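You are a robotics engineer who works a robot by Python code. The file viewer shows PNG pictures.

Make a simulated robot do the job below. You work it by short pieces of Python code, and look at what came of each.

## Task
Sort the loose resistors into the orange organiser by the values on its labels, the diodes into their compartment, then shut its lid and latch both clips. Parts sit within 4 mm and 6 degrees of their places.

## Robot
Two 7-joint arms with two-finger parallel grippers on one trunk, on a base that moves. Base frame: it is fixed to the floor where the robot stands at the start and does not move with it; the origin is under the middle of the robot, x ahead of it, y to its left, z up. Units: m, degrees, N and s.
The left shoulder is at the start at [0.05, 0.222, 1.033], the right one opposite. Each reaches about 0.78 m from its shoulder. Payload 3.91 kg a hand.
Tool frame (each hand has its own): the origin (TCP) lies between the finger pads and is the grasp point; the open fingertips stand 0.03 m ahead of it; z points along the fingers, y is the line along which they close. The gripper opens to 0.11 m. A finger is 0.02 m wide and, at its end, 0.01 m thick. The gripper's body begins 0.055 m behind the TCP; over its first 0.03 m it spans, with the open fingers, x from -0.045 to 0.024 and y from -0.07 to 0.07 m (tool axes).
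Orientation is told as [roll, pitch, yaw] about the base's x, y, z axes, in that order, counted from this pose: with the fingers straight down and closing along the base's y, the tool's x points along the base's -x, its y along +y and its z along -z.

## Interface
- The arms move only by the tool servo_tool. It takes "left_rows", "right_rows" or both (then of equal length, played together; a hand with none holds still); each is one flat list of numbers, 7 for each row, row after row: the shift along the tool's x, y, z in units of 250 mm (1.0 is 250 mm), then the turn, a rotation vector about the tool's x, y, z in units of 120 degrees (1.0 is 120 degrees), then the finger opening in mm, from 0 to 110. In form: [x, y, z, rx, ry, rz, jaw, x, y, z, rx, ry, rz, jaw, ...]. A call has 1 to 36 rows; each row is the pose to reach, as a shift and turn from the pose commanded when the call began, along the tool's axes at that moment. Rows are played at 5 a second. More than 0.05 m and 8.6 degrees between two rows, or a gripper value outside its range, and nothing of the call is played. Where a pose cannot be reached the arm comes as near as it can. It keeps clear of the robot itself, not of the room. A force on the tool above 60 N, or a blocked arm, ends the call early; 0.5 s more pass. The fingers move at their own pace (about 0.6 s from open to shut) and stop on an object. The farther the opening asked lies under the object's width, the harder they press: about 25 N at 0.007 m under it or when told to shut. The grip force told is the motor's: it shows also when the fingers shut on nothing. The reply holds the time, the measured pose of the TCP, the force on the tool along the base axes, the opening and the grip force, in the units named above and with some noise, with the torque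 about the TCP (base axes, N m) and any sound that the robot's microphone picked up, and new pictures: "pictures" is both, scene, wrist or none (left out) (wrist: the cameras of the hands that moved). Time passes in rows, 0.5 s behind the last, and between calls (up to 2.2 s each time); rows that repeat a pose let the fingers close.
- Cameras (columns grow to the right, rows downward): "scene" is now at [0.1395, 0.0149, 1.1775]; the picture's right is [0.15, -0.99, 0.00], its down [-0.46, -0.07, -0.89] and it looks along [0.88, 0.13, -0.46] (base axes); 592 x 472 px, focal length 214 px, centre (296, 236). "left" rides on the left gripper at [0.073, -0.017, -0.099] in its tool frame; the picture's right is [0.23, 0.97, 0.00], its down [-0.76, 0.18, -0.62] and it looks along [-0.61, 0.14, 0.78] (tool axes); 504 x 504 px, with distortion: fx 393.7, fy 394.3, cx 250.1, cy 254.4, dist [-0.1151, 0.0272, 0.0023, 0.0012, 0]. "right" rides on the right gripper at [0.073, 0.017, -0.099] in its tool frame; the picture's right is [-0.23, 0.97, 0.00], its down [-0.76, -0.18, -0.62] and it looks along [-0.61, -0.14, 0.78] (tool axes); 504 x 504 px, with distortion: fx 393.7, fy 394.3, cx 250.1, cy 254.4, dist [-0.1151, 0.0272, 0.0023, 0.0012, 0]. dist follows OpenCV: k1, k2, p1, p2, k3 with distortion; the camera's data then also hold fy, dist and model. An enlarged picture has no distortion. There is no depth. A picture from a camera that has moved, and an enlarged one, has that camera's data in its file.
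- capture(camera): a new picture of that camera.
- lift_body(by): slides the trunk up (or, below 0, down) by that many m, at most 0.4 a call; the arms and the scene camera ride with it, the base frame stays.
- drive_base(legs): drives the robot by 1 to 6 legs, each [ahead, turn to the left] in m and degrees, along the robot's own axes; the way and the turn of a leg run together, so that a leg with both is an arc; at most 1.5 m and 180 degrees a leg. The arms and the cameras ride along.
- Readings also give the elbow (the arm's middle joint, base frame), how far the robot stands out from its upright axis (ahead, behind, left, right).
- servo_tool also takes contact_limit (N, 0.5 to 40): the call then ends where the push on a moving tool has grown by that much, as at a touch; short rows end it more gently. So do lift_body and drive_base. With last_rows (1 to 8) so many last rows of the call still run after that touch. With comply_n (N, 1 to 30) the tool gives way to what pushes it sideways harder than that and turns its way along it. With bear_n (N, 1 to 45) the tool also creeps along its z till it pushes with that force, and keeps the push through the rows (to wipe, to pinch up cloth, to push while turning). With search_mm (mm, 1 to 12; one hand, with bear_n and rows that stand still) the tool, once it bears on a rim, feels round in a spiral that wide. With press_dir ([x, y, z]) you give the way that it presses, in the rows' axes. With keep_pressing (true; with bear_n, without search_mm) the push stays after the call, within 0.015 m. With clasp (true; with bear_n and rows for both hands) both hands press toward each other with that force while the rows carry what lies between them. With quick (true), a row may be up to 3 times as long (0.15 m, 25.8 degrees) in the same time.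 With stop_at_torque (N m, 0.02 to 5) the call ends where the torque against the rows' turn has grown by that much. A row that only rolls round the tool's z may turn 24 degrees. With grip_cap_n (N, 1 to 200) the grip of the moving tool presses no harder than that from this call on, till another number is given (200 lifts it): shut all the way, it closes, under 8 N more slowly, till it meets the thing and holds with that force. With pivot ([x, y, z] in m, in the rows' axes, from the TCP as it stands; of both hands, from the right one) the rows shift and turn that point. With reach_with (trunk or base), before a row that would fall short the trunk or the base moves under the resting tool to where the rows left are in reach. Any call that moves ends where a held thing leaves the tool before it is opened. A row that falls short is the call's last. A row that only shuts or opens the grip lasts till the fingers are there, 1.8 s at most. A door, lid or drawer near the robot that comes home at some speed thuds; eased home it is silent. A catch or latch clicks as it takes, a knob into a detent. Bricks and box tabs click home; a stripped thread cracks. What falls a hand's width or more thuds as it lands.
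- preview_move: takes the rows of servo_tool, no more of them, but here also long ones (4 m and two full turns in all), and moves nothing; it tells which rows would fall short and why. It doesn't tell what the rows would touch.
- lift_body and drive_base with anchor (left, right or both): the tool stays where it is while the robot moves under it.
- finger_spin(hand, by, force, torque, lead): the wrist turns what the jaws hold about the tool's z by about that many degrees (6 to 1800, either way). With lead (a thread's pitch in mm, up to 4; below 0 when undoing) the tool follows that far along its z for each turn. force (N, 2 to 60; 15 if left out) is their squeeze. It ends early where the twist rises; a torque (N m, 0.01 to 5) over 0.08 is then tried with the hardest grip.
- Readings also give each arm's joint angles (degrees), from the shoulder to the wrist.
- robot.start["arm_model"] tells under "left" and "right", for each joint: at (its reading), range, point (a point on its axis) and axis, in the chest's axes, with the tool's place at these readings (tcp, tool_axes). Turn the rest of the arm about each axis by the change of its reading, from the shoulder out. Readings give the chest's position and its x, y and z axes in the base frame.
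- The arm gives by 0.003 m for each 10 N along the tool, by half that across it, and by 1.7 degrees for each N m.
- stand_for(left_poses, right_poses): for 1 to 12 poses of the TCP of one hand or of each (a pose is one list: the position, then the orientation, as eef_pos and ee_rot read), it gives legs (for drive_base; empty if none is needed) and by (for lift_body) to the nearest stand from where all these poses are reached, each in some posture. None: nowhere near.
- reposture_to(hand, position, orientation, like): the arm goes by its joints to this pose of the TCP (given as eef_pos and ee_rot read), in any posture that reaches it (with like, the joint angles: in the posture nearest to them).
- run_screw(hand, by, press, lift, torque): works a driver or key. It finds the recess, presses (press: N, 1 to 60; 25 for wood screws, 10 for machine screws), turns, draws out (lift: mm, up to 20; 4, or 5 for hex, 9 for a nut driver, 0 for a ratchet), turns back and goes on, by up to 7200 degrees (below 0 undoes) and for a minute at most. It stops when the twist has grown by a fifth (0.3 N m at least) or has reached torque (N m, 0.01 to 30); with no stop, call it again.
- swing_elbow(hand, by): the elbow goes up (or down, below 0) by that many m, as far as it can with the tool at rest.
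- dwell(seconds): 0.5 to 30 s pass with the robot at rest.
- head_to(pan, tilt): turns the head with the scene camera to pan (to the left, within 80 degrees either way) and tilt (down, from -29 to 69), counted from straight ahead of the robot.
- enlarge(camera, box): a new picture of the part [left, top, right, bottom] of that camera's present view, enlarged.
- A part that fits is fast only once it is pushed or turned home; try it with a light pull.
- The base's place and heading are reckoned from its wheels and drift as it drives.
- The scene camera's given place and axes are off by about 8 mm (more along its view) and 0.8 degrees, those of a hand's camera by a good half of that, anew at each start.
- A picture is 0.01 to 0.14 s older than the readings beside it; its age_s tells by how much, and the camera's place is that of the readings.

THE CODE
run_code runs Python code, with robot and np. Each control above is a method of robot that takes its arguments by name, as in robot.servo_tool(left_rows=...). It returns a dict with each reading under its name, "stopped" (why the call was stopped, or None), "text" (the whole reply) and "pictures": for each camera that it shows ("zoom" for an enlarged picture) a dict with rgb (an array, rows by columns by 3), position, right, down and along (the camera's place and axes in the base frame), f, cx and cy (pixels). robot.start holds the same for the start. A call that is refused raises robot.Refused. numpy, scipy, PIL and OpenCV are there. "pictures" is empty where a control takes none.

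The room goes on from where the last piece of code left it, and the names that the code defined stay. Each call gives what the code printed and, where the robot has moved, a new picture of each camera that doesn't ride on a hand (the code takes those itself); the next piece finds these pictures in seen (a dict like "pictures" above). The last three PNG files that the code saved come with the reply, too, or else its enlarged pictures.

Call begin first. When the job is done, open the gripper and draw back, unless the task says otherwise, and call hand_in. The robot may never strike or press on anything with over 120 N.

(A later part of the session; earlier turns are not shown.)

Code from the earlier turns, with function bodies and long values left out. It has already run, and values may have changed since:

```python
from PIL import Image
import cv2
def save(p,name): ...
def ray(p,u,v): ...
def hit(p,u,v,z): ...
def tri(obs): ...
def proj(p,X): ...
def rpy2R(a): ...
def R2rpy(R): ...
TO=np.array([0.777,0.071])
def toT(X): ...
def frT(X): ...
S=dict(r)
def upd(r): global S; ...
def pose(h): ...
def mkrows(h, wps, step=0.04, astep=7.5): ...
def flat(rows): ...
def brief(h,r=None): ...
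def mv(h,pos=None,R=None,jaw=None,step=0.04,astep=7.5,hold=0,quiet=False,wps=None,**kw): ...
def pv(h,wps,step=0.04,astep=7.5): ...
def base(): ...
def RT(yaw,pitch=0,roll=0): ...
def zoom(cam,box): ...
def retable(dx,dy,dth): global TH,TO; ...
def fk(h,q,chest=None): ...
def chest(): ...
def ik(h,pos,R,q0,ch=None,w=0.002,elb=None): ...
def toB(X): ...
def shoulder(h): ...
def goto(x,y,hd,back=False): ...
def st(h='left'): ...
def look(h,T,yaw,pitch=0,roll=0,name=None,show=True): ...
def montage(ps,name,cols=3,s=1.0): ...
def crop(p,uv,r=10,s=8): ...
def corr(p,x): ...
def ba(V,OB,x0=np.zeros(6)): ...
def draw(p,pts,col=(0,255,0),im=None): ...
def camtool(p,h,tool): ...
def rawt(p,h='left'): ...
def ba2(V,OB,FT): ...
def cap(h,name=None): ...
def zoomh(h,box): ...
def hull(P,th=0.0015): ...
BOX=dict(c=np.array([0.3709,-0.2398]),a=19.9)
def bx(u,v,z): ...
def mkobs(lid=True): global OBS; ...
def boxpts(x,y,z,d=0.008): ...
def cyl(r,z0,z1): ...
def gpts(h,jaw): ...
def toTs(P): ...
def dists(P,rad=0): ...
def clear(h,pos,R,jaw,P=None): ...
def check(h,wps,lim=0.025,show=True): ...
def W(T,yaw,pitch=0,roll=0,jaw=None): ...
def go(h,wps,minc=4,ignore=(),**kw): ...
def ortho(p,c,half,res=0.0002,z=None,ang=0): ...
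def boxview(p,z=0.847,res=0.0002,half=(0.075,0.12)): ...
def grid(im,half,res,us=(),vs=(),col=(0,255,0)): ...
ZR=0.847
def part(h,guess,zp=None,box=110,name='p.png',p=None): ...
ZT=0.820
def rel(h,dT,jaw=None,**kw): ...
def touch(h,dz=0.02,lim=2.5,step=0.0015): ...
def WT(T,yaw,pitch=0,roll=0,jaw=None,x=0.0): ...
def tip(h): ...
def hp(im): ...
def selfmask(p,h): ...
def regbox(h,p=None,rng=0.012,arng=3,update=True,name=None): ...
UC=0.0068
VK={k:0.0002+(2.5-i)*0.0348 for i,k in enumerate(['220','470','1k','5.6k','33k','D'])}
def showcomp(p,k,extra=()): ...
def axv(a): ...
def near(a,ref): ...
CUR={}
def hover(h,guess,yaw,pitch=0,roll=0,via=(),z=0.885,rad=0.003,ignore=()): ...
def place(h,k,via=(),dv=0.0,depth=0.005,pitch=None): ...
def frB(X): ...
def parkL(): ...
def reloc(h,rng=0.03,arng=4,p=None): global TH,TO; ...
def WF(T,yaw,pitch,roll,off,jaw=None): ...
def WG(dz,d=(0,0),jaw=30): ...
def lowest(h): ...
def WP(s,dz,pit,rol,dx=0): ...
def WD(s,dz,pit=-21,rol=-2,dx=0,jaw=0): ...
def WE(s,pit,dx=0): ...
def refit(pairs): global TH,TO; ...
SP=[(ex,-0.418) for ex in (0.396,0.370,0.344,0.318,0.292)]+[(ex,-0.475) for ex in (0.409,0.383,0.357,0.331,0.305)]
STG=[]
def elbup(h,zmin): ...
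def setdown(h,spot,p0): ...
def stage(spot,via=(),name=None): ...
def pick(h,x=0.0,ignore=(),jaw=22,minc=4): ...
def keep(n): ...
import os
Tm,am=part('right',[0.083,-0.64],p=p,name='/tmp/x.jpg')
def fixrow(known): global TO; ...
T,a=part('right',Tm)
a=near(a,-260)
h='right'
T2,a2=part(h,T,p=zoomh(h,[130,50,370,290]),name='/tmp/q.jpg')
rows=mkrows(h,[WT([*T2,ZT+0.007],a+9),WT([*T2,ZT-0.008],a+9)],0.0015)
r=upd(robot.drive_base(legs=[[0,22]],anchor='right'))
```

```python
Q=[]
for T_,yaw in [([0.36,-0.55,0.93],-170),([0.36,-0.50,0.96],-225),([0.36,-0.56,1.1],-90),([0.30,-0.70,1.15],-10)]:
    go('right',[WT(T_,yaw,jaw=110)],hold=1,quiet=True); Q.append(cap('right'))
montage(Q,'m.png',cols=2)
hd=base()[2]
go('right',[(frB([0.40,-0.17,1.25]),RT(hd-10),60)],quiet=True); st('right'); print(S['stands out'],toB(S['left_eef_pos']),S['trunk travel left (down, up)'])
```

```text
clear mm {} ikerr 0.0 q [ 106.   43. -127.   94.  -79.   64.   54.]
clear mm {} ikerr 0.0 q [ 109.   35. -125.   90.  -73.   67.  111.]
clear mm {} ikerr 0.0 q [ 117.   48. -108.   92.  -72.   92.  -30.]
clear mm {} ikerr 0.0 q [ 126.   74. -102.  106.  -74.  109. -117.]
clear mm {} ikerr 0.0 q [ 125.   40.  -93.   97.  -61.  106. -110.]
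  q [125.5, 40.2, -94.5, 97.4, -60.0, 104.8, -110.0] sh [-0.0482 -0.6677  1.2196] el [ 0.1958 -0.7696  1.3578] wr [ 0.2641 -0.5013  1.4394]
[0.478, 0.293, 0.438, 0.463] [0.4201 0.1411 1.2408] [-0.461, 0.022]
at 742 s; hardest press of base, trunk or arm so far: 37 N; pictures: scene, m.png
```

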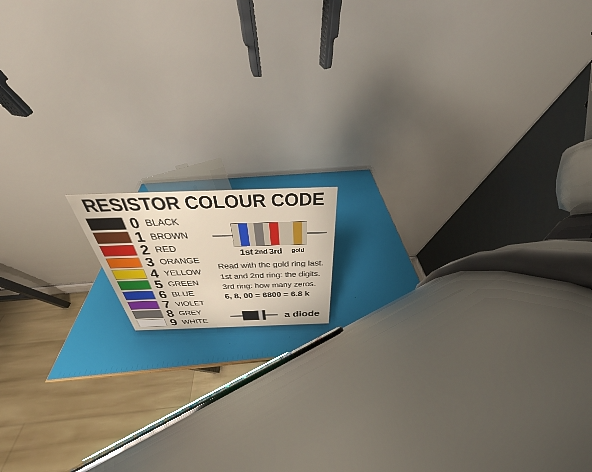

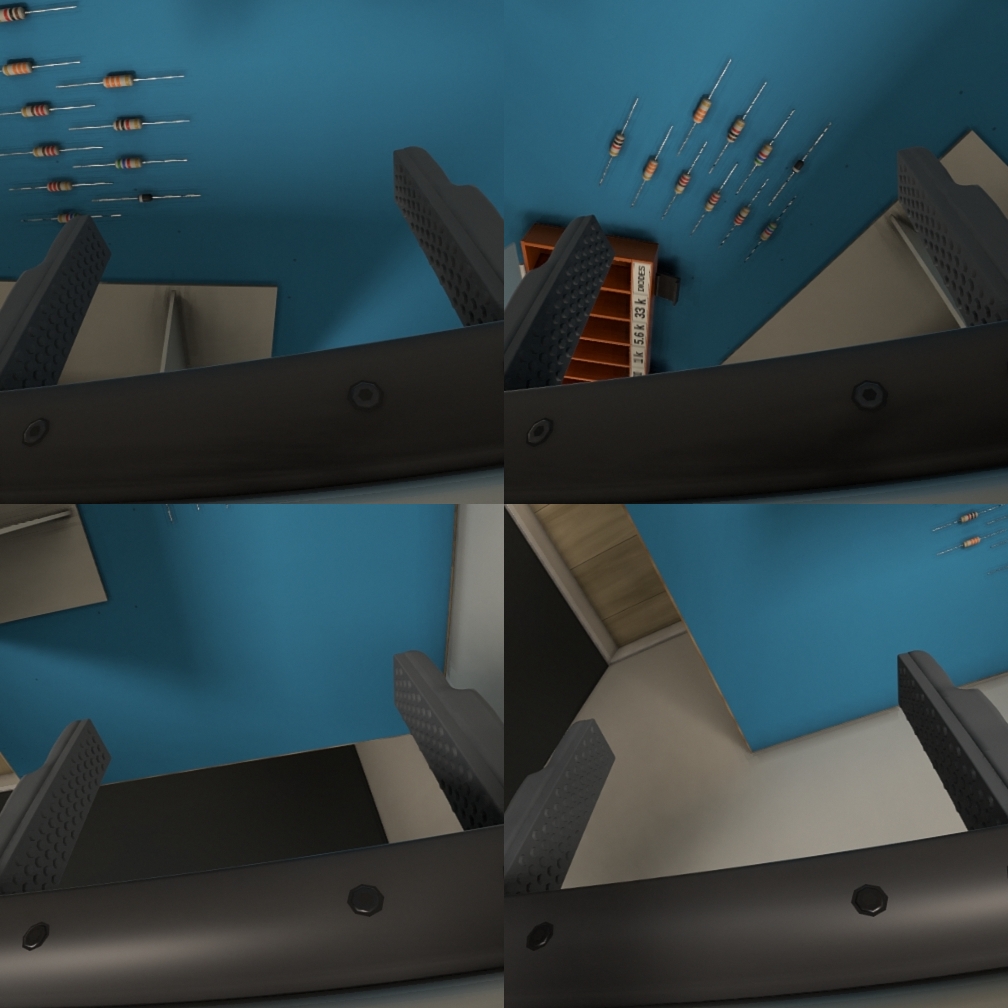

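```python
r=upd(robot.lift_body(by=0.015))
b=base()
r=upd(robot.drive_base(legs=[[0,-12-b[2]],[-0.28,0],[0,102],[0.80,0],[0,-110]])); print(base(),r['stopped'])
r=upd(robot.head_to(pan=-10,tilt=42)); pG=r['pictures']['scene']
def showT(p): 
    im=draw(p,[frT(q) for q in([-.007,.007,.82],[-.01,-.81,.82],[.563,.001,.82],[.188,-.575,1.09],[.208,-.15,1.09],[.048,-.568,.82],[.07,-.143,.82],[.2443,-.1518,.822],[.2684,-.0828,.885])]); save({'rgb':cv2.resize(im,None,fx=2,fy=2,interpolation=cv2.INTER_CUBIC)},'m.png')
showT(pG)
```

```text
[ -0.4803   0.392  -22.4219] None
at 761 s; hardest press of base, trunk or arm so far: 37 N; pictures: scene, m.png
```

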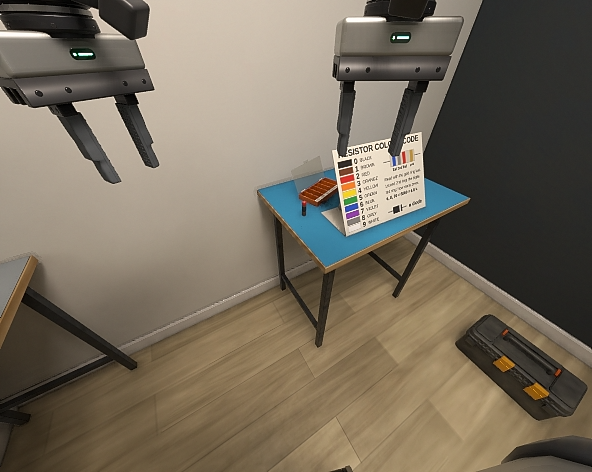

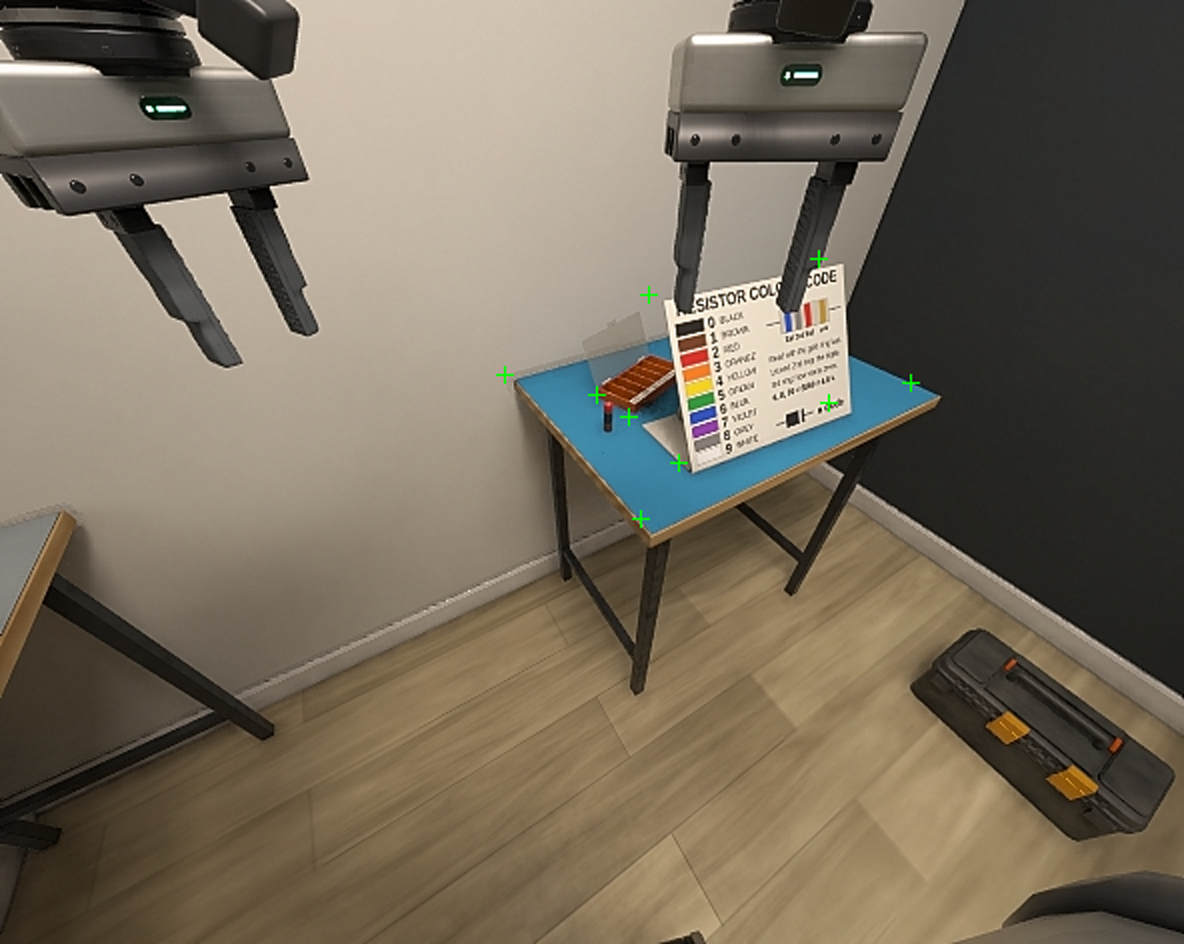

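```python
K=[((652,539),(-.007,.007,.82)),((940,396),(-.01,-.81,.82)),((513,381),(.563,.001,.82)),((694,471),(.070,-.143,.82)),((851,414),(.048,-.568,.82)),((643,426),(.2443,-.1518,.822))]
refit([(hit(pG,uv[0]/2,uv[1]/2,X[2]),np.array(X)) for uv,X in K]); print(base())
r=goto(0.07,0.40,-100,back=True)
r=upd(robot.head_to(pan=15,tilt=48)); pG=r['pictures']['scene']; showT(pG); print(S['stands out'])
```

```text
dTH -1.394278111211566 res mm [[-0.9, 6.4], [-3.8, -1.9], [-4.0, 5.6], [11.1, -8.1], [-1.3, -1.6], [-1.1, -0.4]]
[ -0.4449   0.3775 -21.0277]
base [   0.0795    0.3399 -103.4277] None shL [0.2818 0.2364 1.2313] shR [-0.1498  0.3406  1.2313]
[0.478, 0.293, 0.438, 0.463]
at 775 s; hardest press of base, trunk or arm so far: 37 N; pictures: scene, m.png
```

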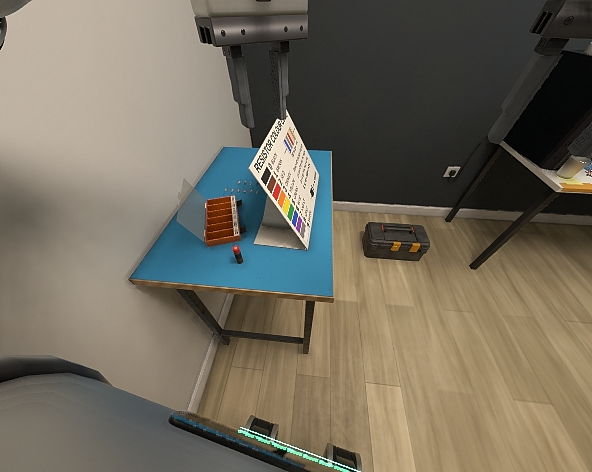

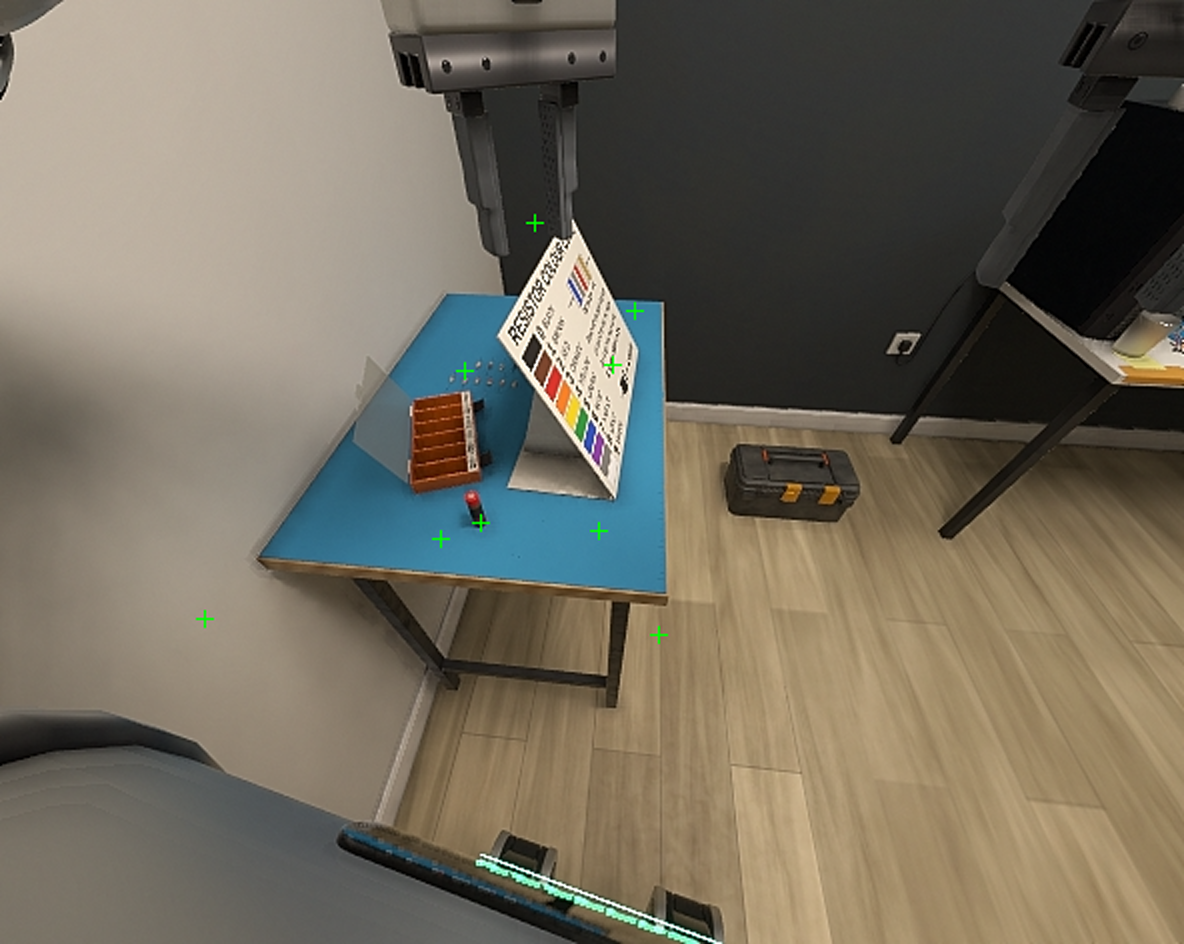

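```python
K=[((667,597),(-.007,.007,.82)),((664,302),(-.01,-.81,.82)),((258,557),(.563,.001,.82)),((445,294),(.56,-.805,.82)),((614,499),(.070,-.143,.82)),((507,488),(.2443,-.1518,.822))]
refit([(hit(pG,uv[0]/2,uv[1]/2,X[2]),np.array(X)) for uv,X in K]); print(base())
b=base(); d=np.array([0.075,0.245])-b[:2]; a=np.degrees(np.arctan2(d[1],d[0])); print(a,np.linalg.norm(d))
assert a<-84
r=upd(robot.drive_base(legs=[[0,float(a-b[2])],[float(np.linalg.norm(d)),0]])); print(base(),r['stopped'])
r=upd(robot.drive_base(legs=[[0,float(-120-base()[2])]])); print(base(),r['stopped'],shoulder('left'))
r=upd(robot.head_to(pan=35,tilt=48)); pG=r['pictures']['scene']; showT(pG)
```

```text
dTH -4.026653711725412 res mm [[2.4, -1.8], [-4.1, 4.0], [-1.4, -1.1], [-0.7, 9.6], [4.0, -7.5], [-0.2, -3.1]]
[  0.0693   0.3931 -99.401 ]
-87.78105047905979 0.14825334353784728
[  0.0755   0.2435 -87.401 ] None
[   0.0756    0.2427 -121.001 ] None [0.2384 0.0873 1.2317]
at 781 s; hardest press of base, trunk or arm so far: 37 N; pictures: scene, m.png
```

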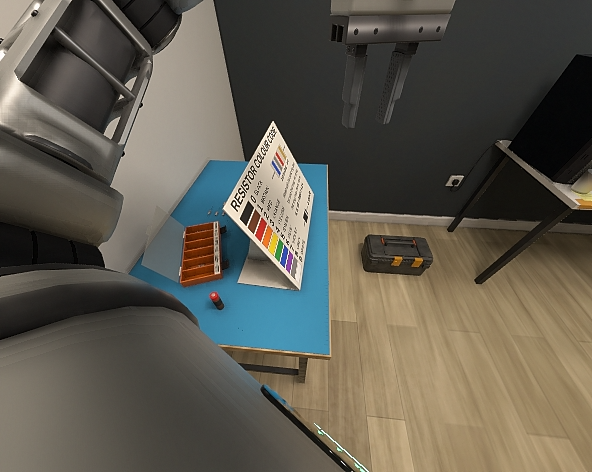

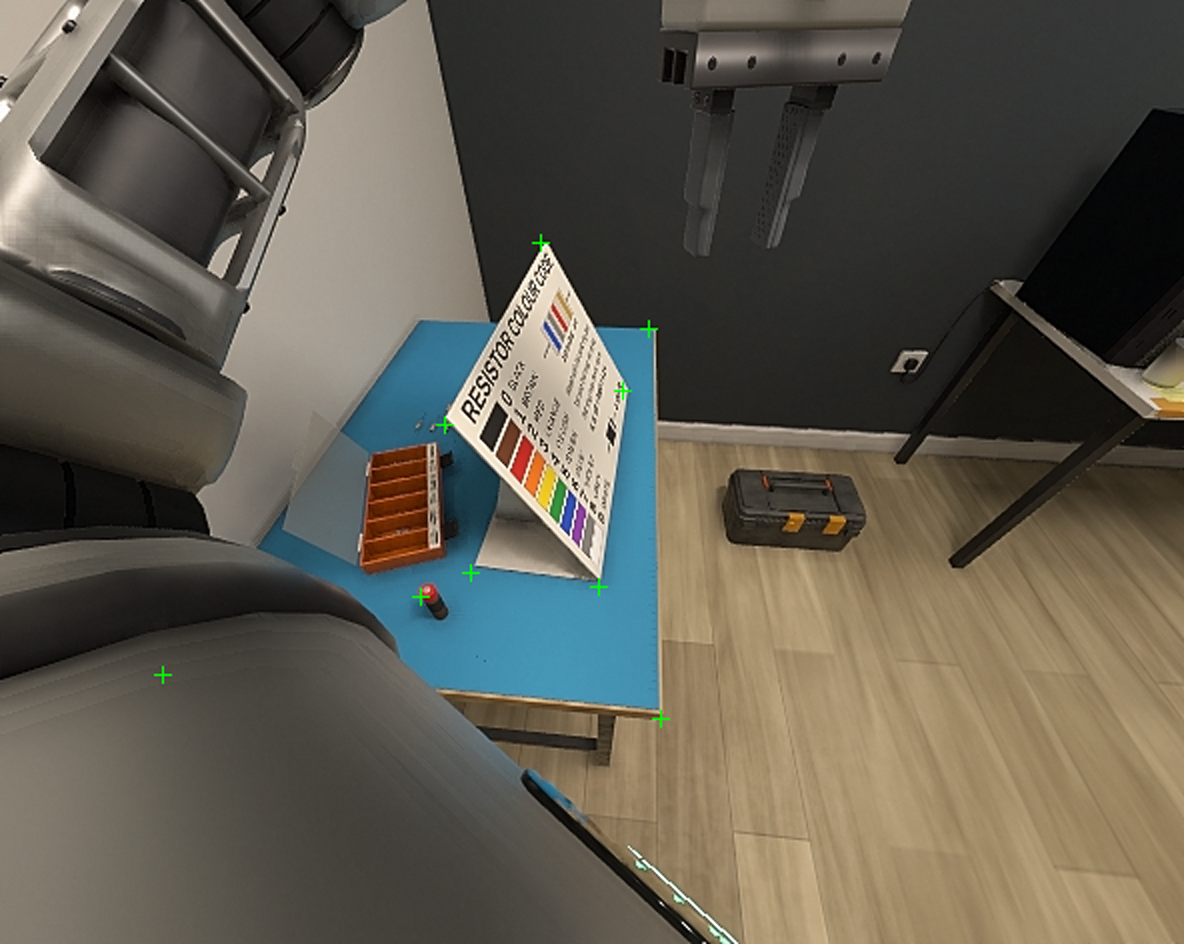

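```python
go('left',[WT([0.12,-0.38,1.15],-40),WT([0.35,-0.41,1.14],-10,jaw=60)],quiet=True); st()
go('left',[WT([0.36,-0.40,1.0],10)],hold=2,quiet=True); st()
p=reloc('left'); print(base(),shoulder('left'))
r=upd(robot.drive_base(legs=[[0,float(-137-base()[2])]],anchor='left')); st()
go('left',[WT([0.36,-0.38,0.98],15)],hold=2,quiet=True)
p=reloc('left',rng=0.012); print(base(),shoulder('left')); st()
save({'rgb':draw(p,[frT([*s,.823]) for n,s in STG])},'m.png'); print(STG)
```

```text
clear mm {} ikerr 0.0 q [113.  72. -96.  61. -92. 108. -81.]
  q [119.3, 70.6, -105.2, 59.0, -88.2, 105.6, -81.6] sh [0.239  0.0875 1.2299] el [ 0.42   -0.1436  1.2826] wr [ 0.3514 -0.413   1.3607]
clear mm {} ikerr 0.0 q [ 105.   79. -111.   70.  -85.   85.  -58.]
  q [102.0, 78.9, -108.4, 69.9, -85.7, 84.9, -58.5] sh [0.2392 0.0876 1.2353] el [ 0.4474 -0.1258  1.2449] wr [ 0.3609 -0.4001  1.2192]
box shift du,dv,da [-9.51 -5.67 -0.87] ncc 0.82
[   0.0751    0.2466 -120.2284] [0.2409 0.0943 1.2353]
  q [107.9, 108.3, -102.1, 78.5, -96.7, 93.6, -61.7] sh [0.1871 0.0508 1.2301] el [ 0.434  -0.1144  1.2031] wr [ 0.364  -0.394   1.2195]
clear mm {} ikerr 0.0 q [ 108.  111. -105.   83.  -96.   91.  -55.]
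box shift du,dv,da [-7.88 -0.71 -0.82] ncc 0.87
[   0.0709    0.249  -136.8048] [0.1897 0.0515 1.2301]
  q [107.0, 110.9, -104.4, 82.9, -96.0, 90.6, -55.1] sh [0.1899 0.0514 1.2301] el [ 0.4458 -0.0987  1.1996] wr [ 0.3692 -0.3771  1.2013]
[('d', (0.396, -0.418)), ('b', (0.37, -0.418)), ('c', (0.344, -0.418)), ('a', (0.318, -0.418)), ('h', (0.292, -0.418)), ('j', (0.423, -0.425)), ('k', (0.383, -0.475)), ('l', (0.357, -0.475)), ('d2', (0.305, -0.475)), ('m', (0.331, -0.475))]
at 790 s; hardest press of base, trunk or arm so far: 37 N; pictures: scene, m.png
```

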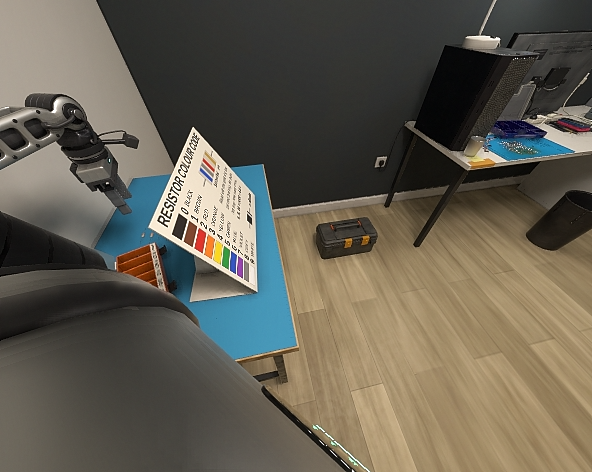

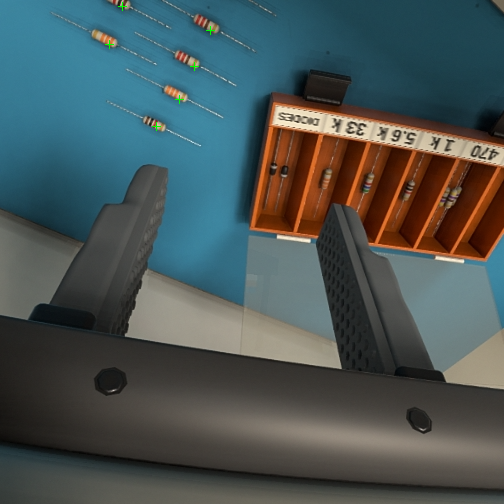

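```python
OCC={}
def occ(p,k,show=None):
    im,_,_=ortho(p,bx(UC,VK[k],0)[:2],(0.045,0.018),0.0002,z=0.8265,ang=BOX['a']); f=im.astype(float)+4
    m=(f[...,2]/f[...,0]>0.42)[:,160:290]
    pr=m.mean(1); v=0.018-(np.arange(len(pr))+.5)*0.0002
    OCC[k]=v[(pr>0.17)&(abs(v)<0.0155)]
    return im
def freev(k):
    o=OCC.get(k,[])
    if len(o)==0: return 0.0
    c=np.arange(-0.008,0.0081,0.0005); d=np.array([np.abs(o-x).min() for x in c]); sc=np.minimum(d,0.0045)-0.1*np.abs(c)
    return float(c[sc.argmax()])
ims=[]
for ks in (('D','33k'),('5.6k','1k'),('470','220')):
    go('left',[WT(bx(UC,(VK[ks[0]]+VK[ks[1]])/2+0.012,ZR+0.085),BOX['a'],jaw=90)],hold=2,quiet=True)
    p,_=regbox('left',rng=0.004,arng=1); z=zoomh('left',[120,10,380,230])
    for k in ks: ims.append(occ(z,k)); print(k,np.round(OCC[k][[0,-1]]*1000,1) if len(OCC[k]) else None,freev(k))
montage(ims,'m.png',cols=2,s=1.5)
T,a=hover('left',[0.421,-0.427],90,via=[WT([0.40,-0.33,0.92],30,jaw=34)])
```

```text
clear mm {} ikerr 0.0 q [ 105.  127. -108.   98. -100.   85.  -51.]
box shift du,dv,da [-0.49 -0.7   0.14] ncc 0.95
D [ 3.9 -9.1] 0.008000000000000014
33k [ 3.9 -1.3] -0.005999999999999998
clear mm {'upper-wall': 21} ikerr 0.0 q [ 103.  138. -109.  115. -103.   86.  -44.]
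box shift du,dv,da [ 0.59 -0.02 -0.1 ] ncc 0.97
5.6k [ 3.1 -2.7] -0.0075
1k [ 3.7 -1.5] -0.005999999999999998
clear mm {'upper-wall': 19} ikerr 0.0 q [  96.  147. -108.  130. -103.   82.  -38.]
box shift du,dv,da [0.25 1.41 0.06] ncc 0.97
470 [10.1 -4.9] -0.008
220 None 0.0
clear mm {'upper-wall': 16, 'fore-wall': 24} ikerr 0.0 q [  98.   95. -128.   51.  -71.   67.   -1.]
part at [ 0.4233 -0.4273] ang -89.8 len 19.6 wid 6.2 score 30.0
  q [88.3, 94.7, -117.9, 51.9, -70.5, 67.4, -0.4] sh [0.1894 0.052  1.221 ] el [ 0.3993 -0.1596  1.2119] wr [ 0.419  -0.4277  1.1066]
at 796 s; hardest press of base, trunk or arm so far: 37 N; pictures: scene, m.png, p.png
```

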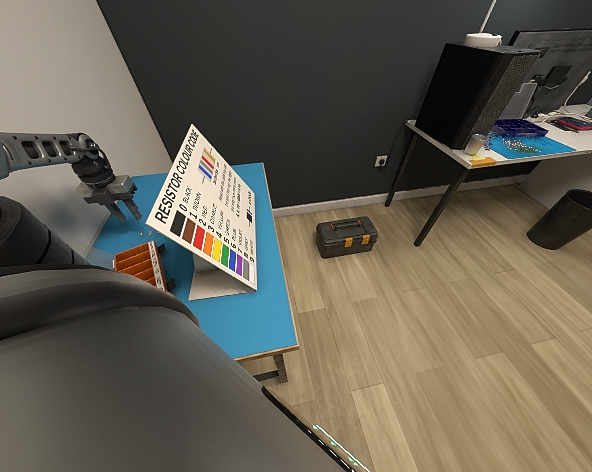

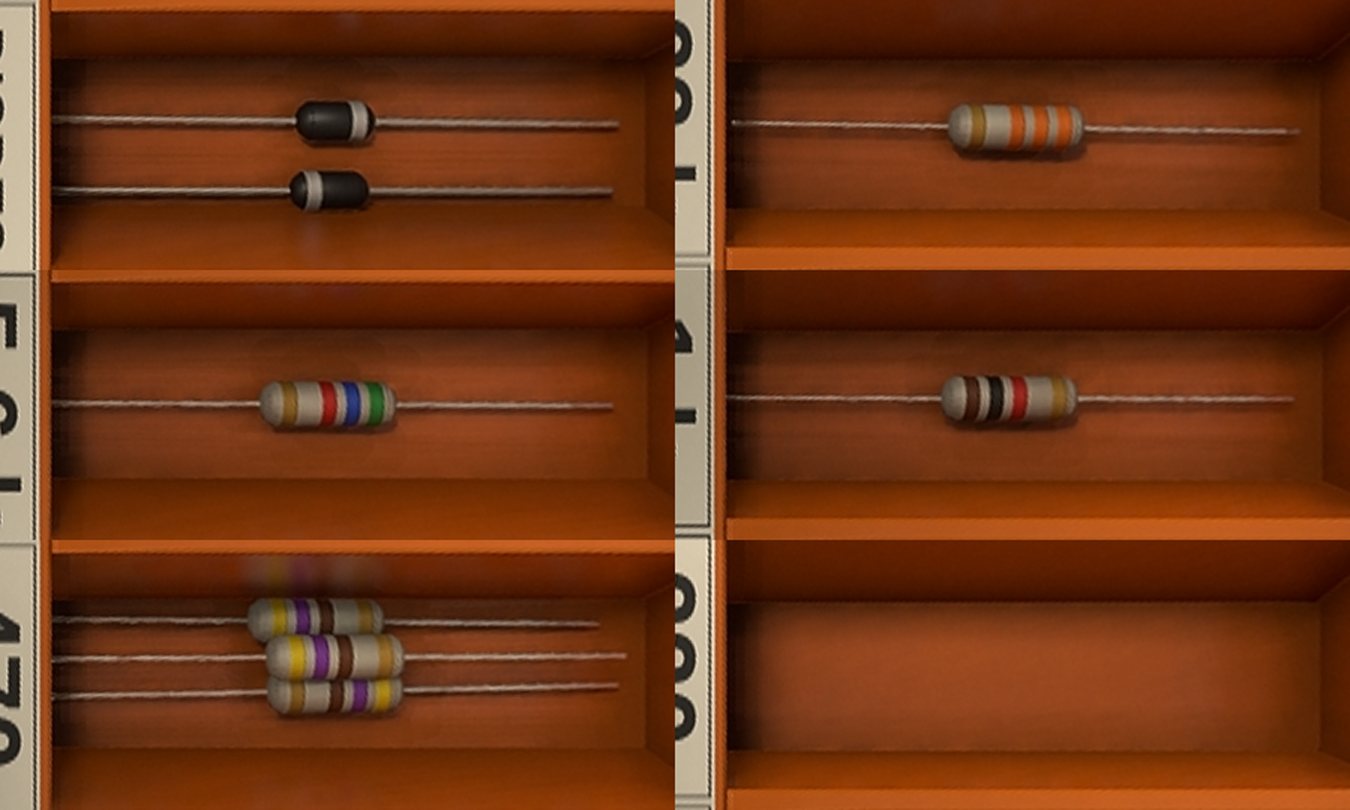

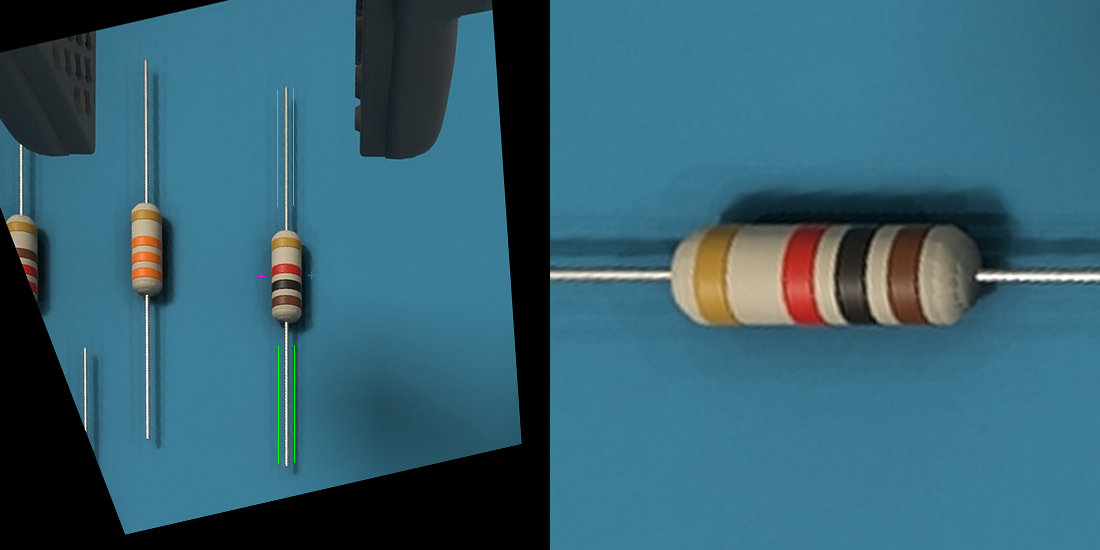

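```python
def pick(h,x=0.0,ignore=(),jaw=22,jaw2=16,minc=4):
    c=CUR[h]; c['x']=x; T,a=c['T'],c['a']; lift=0.01*abs(np.sin(np.radians(c['pitch'])))+0.02*abs(np.sin(np.radians(c['roll'])))
    cl,e=check(h,[WT([*T,ZT+lift],a,c['pitch'],c['roll'],jaw=jaw,x=x)],lim=0.015)
    assert e<0.004 and all(v>=minc or k in ignore for k,v in cl.items()),(cl,e)
    go(h,[WT([*T,ZT+lift+0.016],a,c['pitch'],c['roll'],jaw=jaw,x=x)],step=0.012,hold=1,quiet=True,ignore=ignore,minc=minc)
    p1=zoomh(h,[130,50,370,290])
    T2,a2=part(h,T,zp=ZT+c['rad'],p=p1,name='/tmp/q.jpg'); a2=near(a2,a)
    assert np.linalg.norm(T2-T)<0.005 and abs(a2-a)<5,'part moved'
    w0=WT([*T2,ZT+lift+0.013],a2,c['pitch'],c['roll'],x=x,jaw=jaw2)
    w2=WT([*T2,ZT+lift-0.008],a2,c['pitch'],c['roll'],x=x)
    rows=mkrows(h,[w0,w0,w0,w2],0.0015); r=upd(robot.servo_tool(**{h+'_rows':flat(rows)},contact_limit=2.5)); print('touch',tip(h),r['stopped'] is not None)
    assert r['stopped'] and abs(tip(h)[2]-ZT-lift)<0.0045,'odd touch'
    rel(h,[0,0,0.0003],jaw=0,hold=4,grip_cap_n=10,quiet=True)
    rel(h,[0,0,0.035],step=0.009,quiet=True)
    p2=zoomh(h,[130,50,370,290]); t,R=p2['tool']
    cen=t+R@np.array([x,0,0.03-c['rad']+lift]); d=frT([*axv(a2),0])-frT([0,0,0])
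    c['im']=draw(p2,[cen-0.038*d,cen]); c['a']=a2
    print('gap',S[h+'_finger_gap'],S[h+'_gripper_force']); assert S[h+'_finger_gap']>0.003,'missed'
def place(h,k,via=(),pitch=None,dv=None):
    c=CUR[h]; pitch=c['pitch'] if pitch is None else pitch; x=c['x']
    dv=float(np.clip(freev(k),-.0065,.0065)) if dv is None else dv
    Wp=lambda z,v=0,j=None:WT(bx(UC,VK[k]+v,z),BOX['a'],pitch,x=x,jaw=j)
    go(h,list(via)+[Wp(ZR+0.04)],step=0.03,quiet=True)
    go(h,[Wp(ZR+0.025)],step=0.015,hold=2,quiet=True)
    assert S[h+'_finger_gap']>0.003,'lost'
    p,_=regbox(h,rng=0.006,arng=1)
    go(h,[Wp(ZR+0.006,dv)],step=0.008,hold=2,contact_limit=3,ignore=('fing-box',),quiet=True)
    p,_=regbox(h,rng=0.004,arng=1); p1=showcomp(p,k,[frT(bx(UC-.038,VK[k]+dv,tip(h)[2]+.003))])
    w=Wp(ZR-0.005,dv); r=mv(h,w[0],w[1],step=0.002,contact_limit=2.5,quiet=True); print('dv',dv,'release at',tip(h),bool(r['stopped']))
    assert tip(h)[2]<ZR+0.005,'caught high'
    rel(h,[0,0,0.0005],jaw=S[h+'_finger_gap']*1000+4,hold=3,quiet=True)
    rel(h,[0,0,0.03],step=0.008,quiet=True)
    go(h,[WT(bx(UC,VK[k]+0.003,ZR+0.055),BOX['a'],0,jaw=60)],hold=2,quiet=True)
    p3,_=regbox(h,rng=0.004,arng=1); z=zoomh(h,[130,10,370,250]); im=occ(z,k)
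    big=np.array(Image.open('p.png'))[23:527,550:1054]
    montage([big,p1,showcomp(z,k)],'m.png'); return np.array(Image.open('m.png'))
K=[]
pick('left'); K.append(place('left','1k',via=[WT([0.41,-0.40,0.89],55)]))
T,a=hover('left',[0.3955,-0.422],90,via=[WT([0.39,-0.33,0.905],30,jaw=34)])
pick('left'); K.append(place('left','33k',via=[WT([0.40,-0.40,0.89],55)]))
T,a=hover('left',[0.370,-0.422],90,via=[WT([0.39,-0.34,0.905],30,jaw=34)])
Image.fromarray(np.vstack(K)).save('m.png')
```

```text
clear mm {} ikerr 0.0 q [  71.   83. -128.   41.  -41.   55.  -12.]
clear mm {} ikerr 0.0 q [  77.   87. -128.   44.  -49.   57.   -8.]
part at [ 0.4226 -0.428 ] ang -89.6 len 20.2 wid 6.2 score 30.0
touch [ 0.4226 -0.4274  0.8207] True
gap 0.0055 11.1
clear mm {'upper-wall': 23} ikerr 0.0 q [  78.  131. -110.  114.  -95.   60.  -40.]
clear mm {'fing-box': 25} ikerr 0.0 q [  74.  128. -112.  113.  -95.   55.  -39.]
box shift du,dv,da [-0.54 -0.97  0.02] ncc 0.92
clear mm {'fing-box': 6} ikerr 0.0 q [  78.  125. -117.  109.  -96.   52.  -39.]
box shift du,dv,da [-0.14 -0.02  0.05] ncc 0.97
left T [ 0.3756 -0.2308  0.8756] rot [-0.2, 0.0, 42.6] F [-0.3, 0.1, 0.7] gap 0.0055 gf 10.9 elb [ 0.4748 -0.0295  1.2501] stop stopped in row 6 (left hand): the force on the tool changed by as much as was asked; the commanded pose now lies on the row's line, as far along as the tool got
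dv -0.005999999999999998 release at [ 0.3756 -0.2309  0.8456] True
clear mm {'upper-wall': 24} ikerr 0.0 q [  73.  131. -107.  116.  -93.   59.  -39.]
box shift du,dv,da [ 0.83  0.63 -0.38] ncc 0.4
Traceback (most recent call last):
  File "code116", line 38, in <module>
    pick('left'); K.append(place('left','1k',via=[WT([0.41,-0.40,0.89],55)]))
                           ~~~~~^^^^^^^^^^^^^^^^^^^^^^^^^^^^^^^^^^^^^^^^^^^^
  File "code116", line 34, in place
    p3,_=regbox(h,rng=0.004,arng=1); z=zoomh(h,[130,10,370,250]); im=occ(z,k)
         ~~~~~~^^^^^^^^^^^^^^^^^^^^
  File "code43", line 38, in regbox
    assert -s.fun>0.55,'bad box match'
           ^^^^^^^^^^^
AssertionError: bad box match
at 815 s; hardest press of base, trunk or arm so far: 37 N; pictures: scene, 711_zoom.png, 715_zoom.png
```

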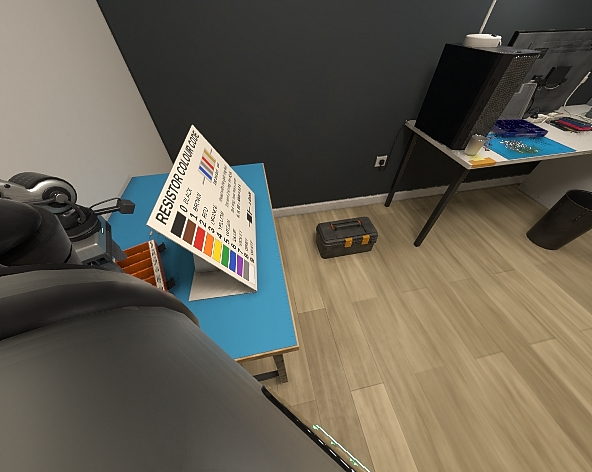

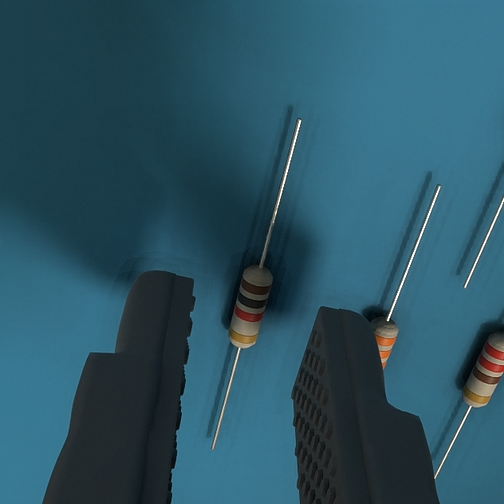

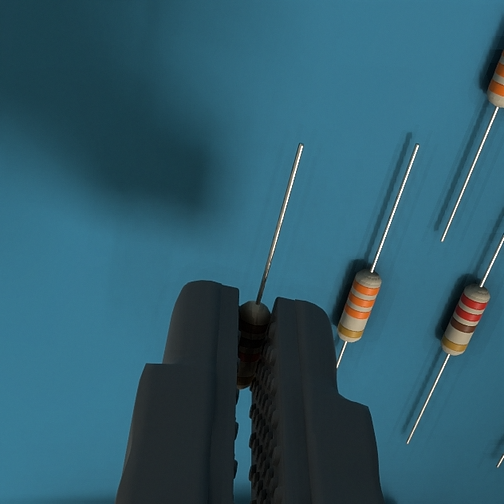

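```python
p=cap('left'); z=zoomh('left',[130,10,370,250]); montage([showcomp(p,'1k'),showcomp(z,'1k')],'m.png',cols=2,s=1.4)
regbox('left',p=p,rng=0.012,arng=3,update=False); brief('left')
```

```text
box shift du,dv,da [ 0.79 -6.83 -0.37] ncc 0.95
left T [ 0.3727 -0.2234  0.9313] rot [0.2, -0.1, 42.7] F [-0.4, -0.3, 0.2] gap 0.06 gf 0.1 elb [ 0.4795 -0.0028  1.2679] stop None
at 815 s; hardest press of base, trunk or arm so far: 37 N; pictures: m.png
```

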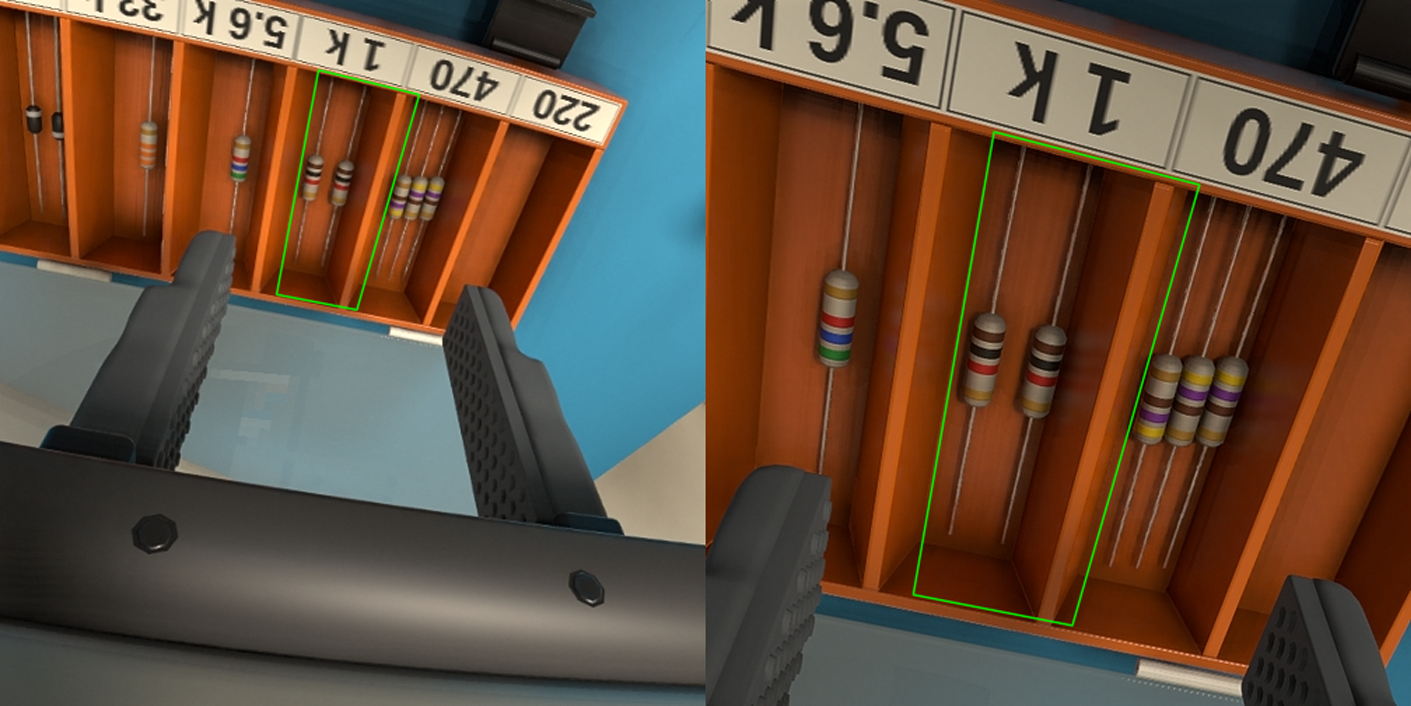

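```python
regbox('left',p=p,rng=0.012,arng=3)
z=cap('left')
for k in ('5.6k','1k','33k'): occ(z,k); print(k,np.round(OCC[k][[0,-1]]*1000,1),freev(k))
def place(h,k,via=(),pitch=None,dv=None):
    c=CUR[h]; pitch=c['pitch'] if pitch is None else pitch; x=c['x']
    dv=float(np.clip(freev(k),-.006,.006)) if dv is None else dv
    Wp=lambda z,v=0,j=None:WT(bx(UC,VK[k]+v,z),BOX['a'],pitch,x=x,jaw=j)
    go(h,list(via)+[Wp(ZR+0.04)],step=0.03,quiet=True)
    go(h,[Wp(ZR+0.025)],step=0.015,hold=2,quiet=True)
    assert S[h+'_finger_gap']>0.003,'lost'
    p,_=regbox(h,rng=0.009,arng=1)
    go(h,[Wp(ZR+0.008,dv)],step=0.008,hold=2,contact_limit=3,ignore=('fing-box',),quiet=True)
    p,_=regbox(h,rng=0.004,arng=1); p1=showcomp(p,k,[frT(bx(UC-.038,VK[k]+dv,tip(h)[2]+.003))])
    zrel=ZR-0.004 if abs(dv)<0.001 else ZR+0.0025+0.01*abs(np.sin(np.radians(pitch)))
    w=Wp(zrel,dv); r=mv(h,w[0],w[1],step=0.002,contact_limit=2.5,quiet=True); print('dv',dv,'release at',tip(h),bool(r['stopped']))
    assert tip(h)[2]<zrel+0.004,'caught high'
    if r['stopped']: rel(h,[0,0,0.003],quiet=True,hold=1)
    mv(h,jaw=S[h+'_finger_gap']*1000+4,hold=3,quiet=True)
    rel(h,[0,0,0.03],step=0.008,quiet=True)
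    go(h,[WT(bx(UC,VK[k]+0.003,ZR+0.055),BOX['a'],0,jaw=60)],hold=2,quiet=True)
    p3,_=regbox(h,rng=0.009,arng=1); z=zoomh(h,[130,10,370,250]); im=occ(z,k)
    big=np.array(Image.open('p.png'))[23:527,550:1054]
    montage([big,p1,showcomp(z,k)],'m.png'); return np.array(Image.open('m.png'))
K=[]
T,a=hover('left',[0.3955,-0.422],90,via=[WT([0.39,-0.33,0.905],30,jaw=34)])
pick('left'); K.append(place('left','33k',via=[WT([0.40,-0.40,0.89],55)]))
T,a=hover('left',[0.370,-0.422],90,via=[WT([0.39,-0.34,0.905],30,jaw=34)])
pick('left'); K.append(place('left','220',via=[WT([0.39,-0.40,0.89],55),WT([0.39,-0.31,0.89],20)],dv=0.0))
Image.fromarray(np.vstack(K)).save('m.png'); os.remove('p.png')
```

```text
box shift du,dv,da [ 0.79 -6.83 -0.37] ncc 0.95
5.6k [6.3 0.5] -0.003999999999999997
1k [10.1 -6.7] 0.0015000000000000083
33k [10.9  1.3] -0.003499999999999996
clear mm {} ikerr 0.0 q [  77.   96. -108.   59.  -72.   65.    5.]
part at [ 0.3952 -0.4228] ang -89.6 len 19.6 wid 6.4 score 30.0
  q [72.5, 95.5, -103.3, 59.0, -71.6, 64.7, 5.7] sh [0.1889 0.0524 1.2228] el [ 0.401  -0.1572  1.2212] wr [ 0.3934 -0.4215  1.1051]
clear mm {} ikerr 0.0 q [  63.   86. -112.   49.  -55.   54.   -2.]
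clear mm {} ikerr 0.0 q [  66.   89. -111.   52.  -59.   56.    1.]
part at [ 0.3941 -0.4225] ang -89.3 len 20.2 wid 6.3 score 30.0
touch [ 0.3932 -0.4223  0.8198] True
gap 0.0054 12.0
clear mm {} ikerr 0.0 q [  69.  118. -104.   95.  -81.   56.  -51.]
clear mm {'fing-box': 25} ikerr 0.0 q [  69.  117. -108.   94.  -82.   54.  -51.]
box shift du,dv,da [-1.03 -1.57 -0.04] ncc 0.95
clear mm {'fing-box': 8} ikerr 0.0 q [  70.  114. -111.   91.  -80.   51.  -52.]
box shift du,dv,da [ 0.15 -1.14  0.04] ncc 0.8
dv -0.003499999999999996 release at [ 0.4022 -0.3021  0.8508] False
clear mm {} ikerr 0.0 q [  70.  120. -102.   96.  -82.   59.  -51.]
box shift du,dv,da [-0.13  0.67 -0.06] ncc 0.95
clear mm {} ikerr 0.0 q [ 69.  95. -99.  63. -74.  64.  11.]
part at [ 0.3705 -0.4237] ang -89.7 len 19.6 wid 6.2 score 30.0
  q [64.4, 95.6, -94.4, 63.1, -72.8, 64.9, 10.4] sh [0.1895 0.052  1.2195] el [ 0.4009 -0.1585  1.2221] wr [ 0.373  -0.4209  1.105 ]
clear mm {} ikerr 0.0 q [  58.   87. -101.   54.  -62.   55.    5.]
clear mm {} ikerr 0.0 q [  60.   89. -100.   57.  -65.   57.    7.]
part at [ 0.3699 -0.4231] ang -89.5 len 20.4 wid 6.2 score 30.0
touch [ 0.3683 -0.4227  0.8204] True
gap 0.0055 10.6
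clear mm {} ikerr 0.0 q [  57.  133. -107.  127.  -97.   43.  -30.]
clear mm {'fing-box': 25} ikerr 0.0 q [  57.  130. -109.  126.  -99.   41.  -28.]
box shift du,dv,da [1.14 1.29 0.02] ncc 0.97
clear mm {'fing-box': 8} ikerr 0.0 q [  57.  127. -113.  124. -102.   38.  -25.]
box shift du,dv,da [-1.11  1.56 -0.03] ncc 0.93
dv 0.0 release at [ 0.3524 -0.1651  0.8438] False
clear mm {} ikerr 0.0 q [  55.  135. -104.  129.  -95.   44.  -31.]
box shift du,dv,da [ 0.58 -0.52  0.02] ncc 0.97
at 856 s; hardest press of base, trunk or arm so far: 37 N; pictures: scene, m.png
```

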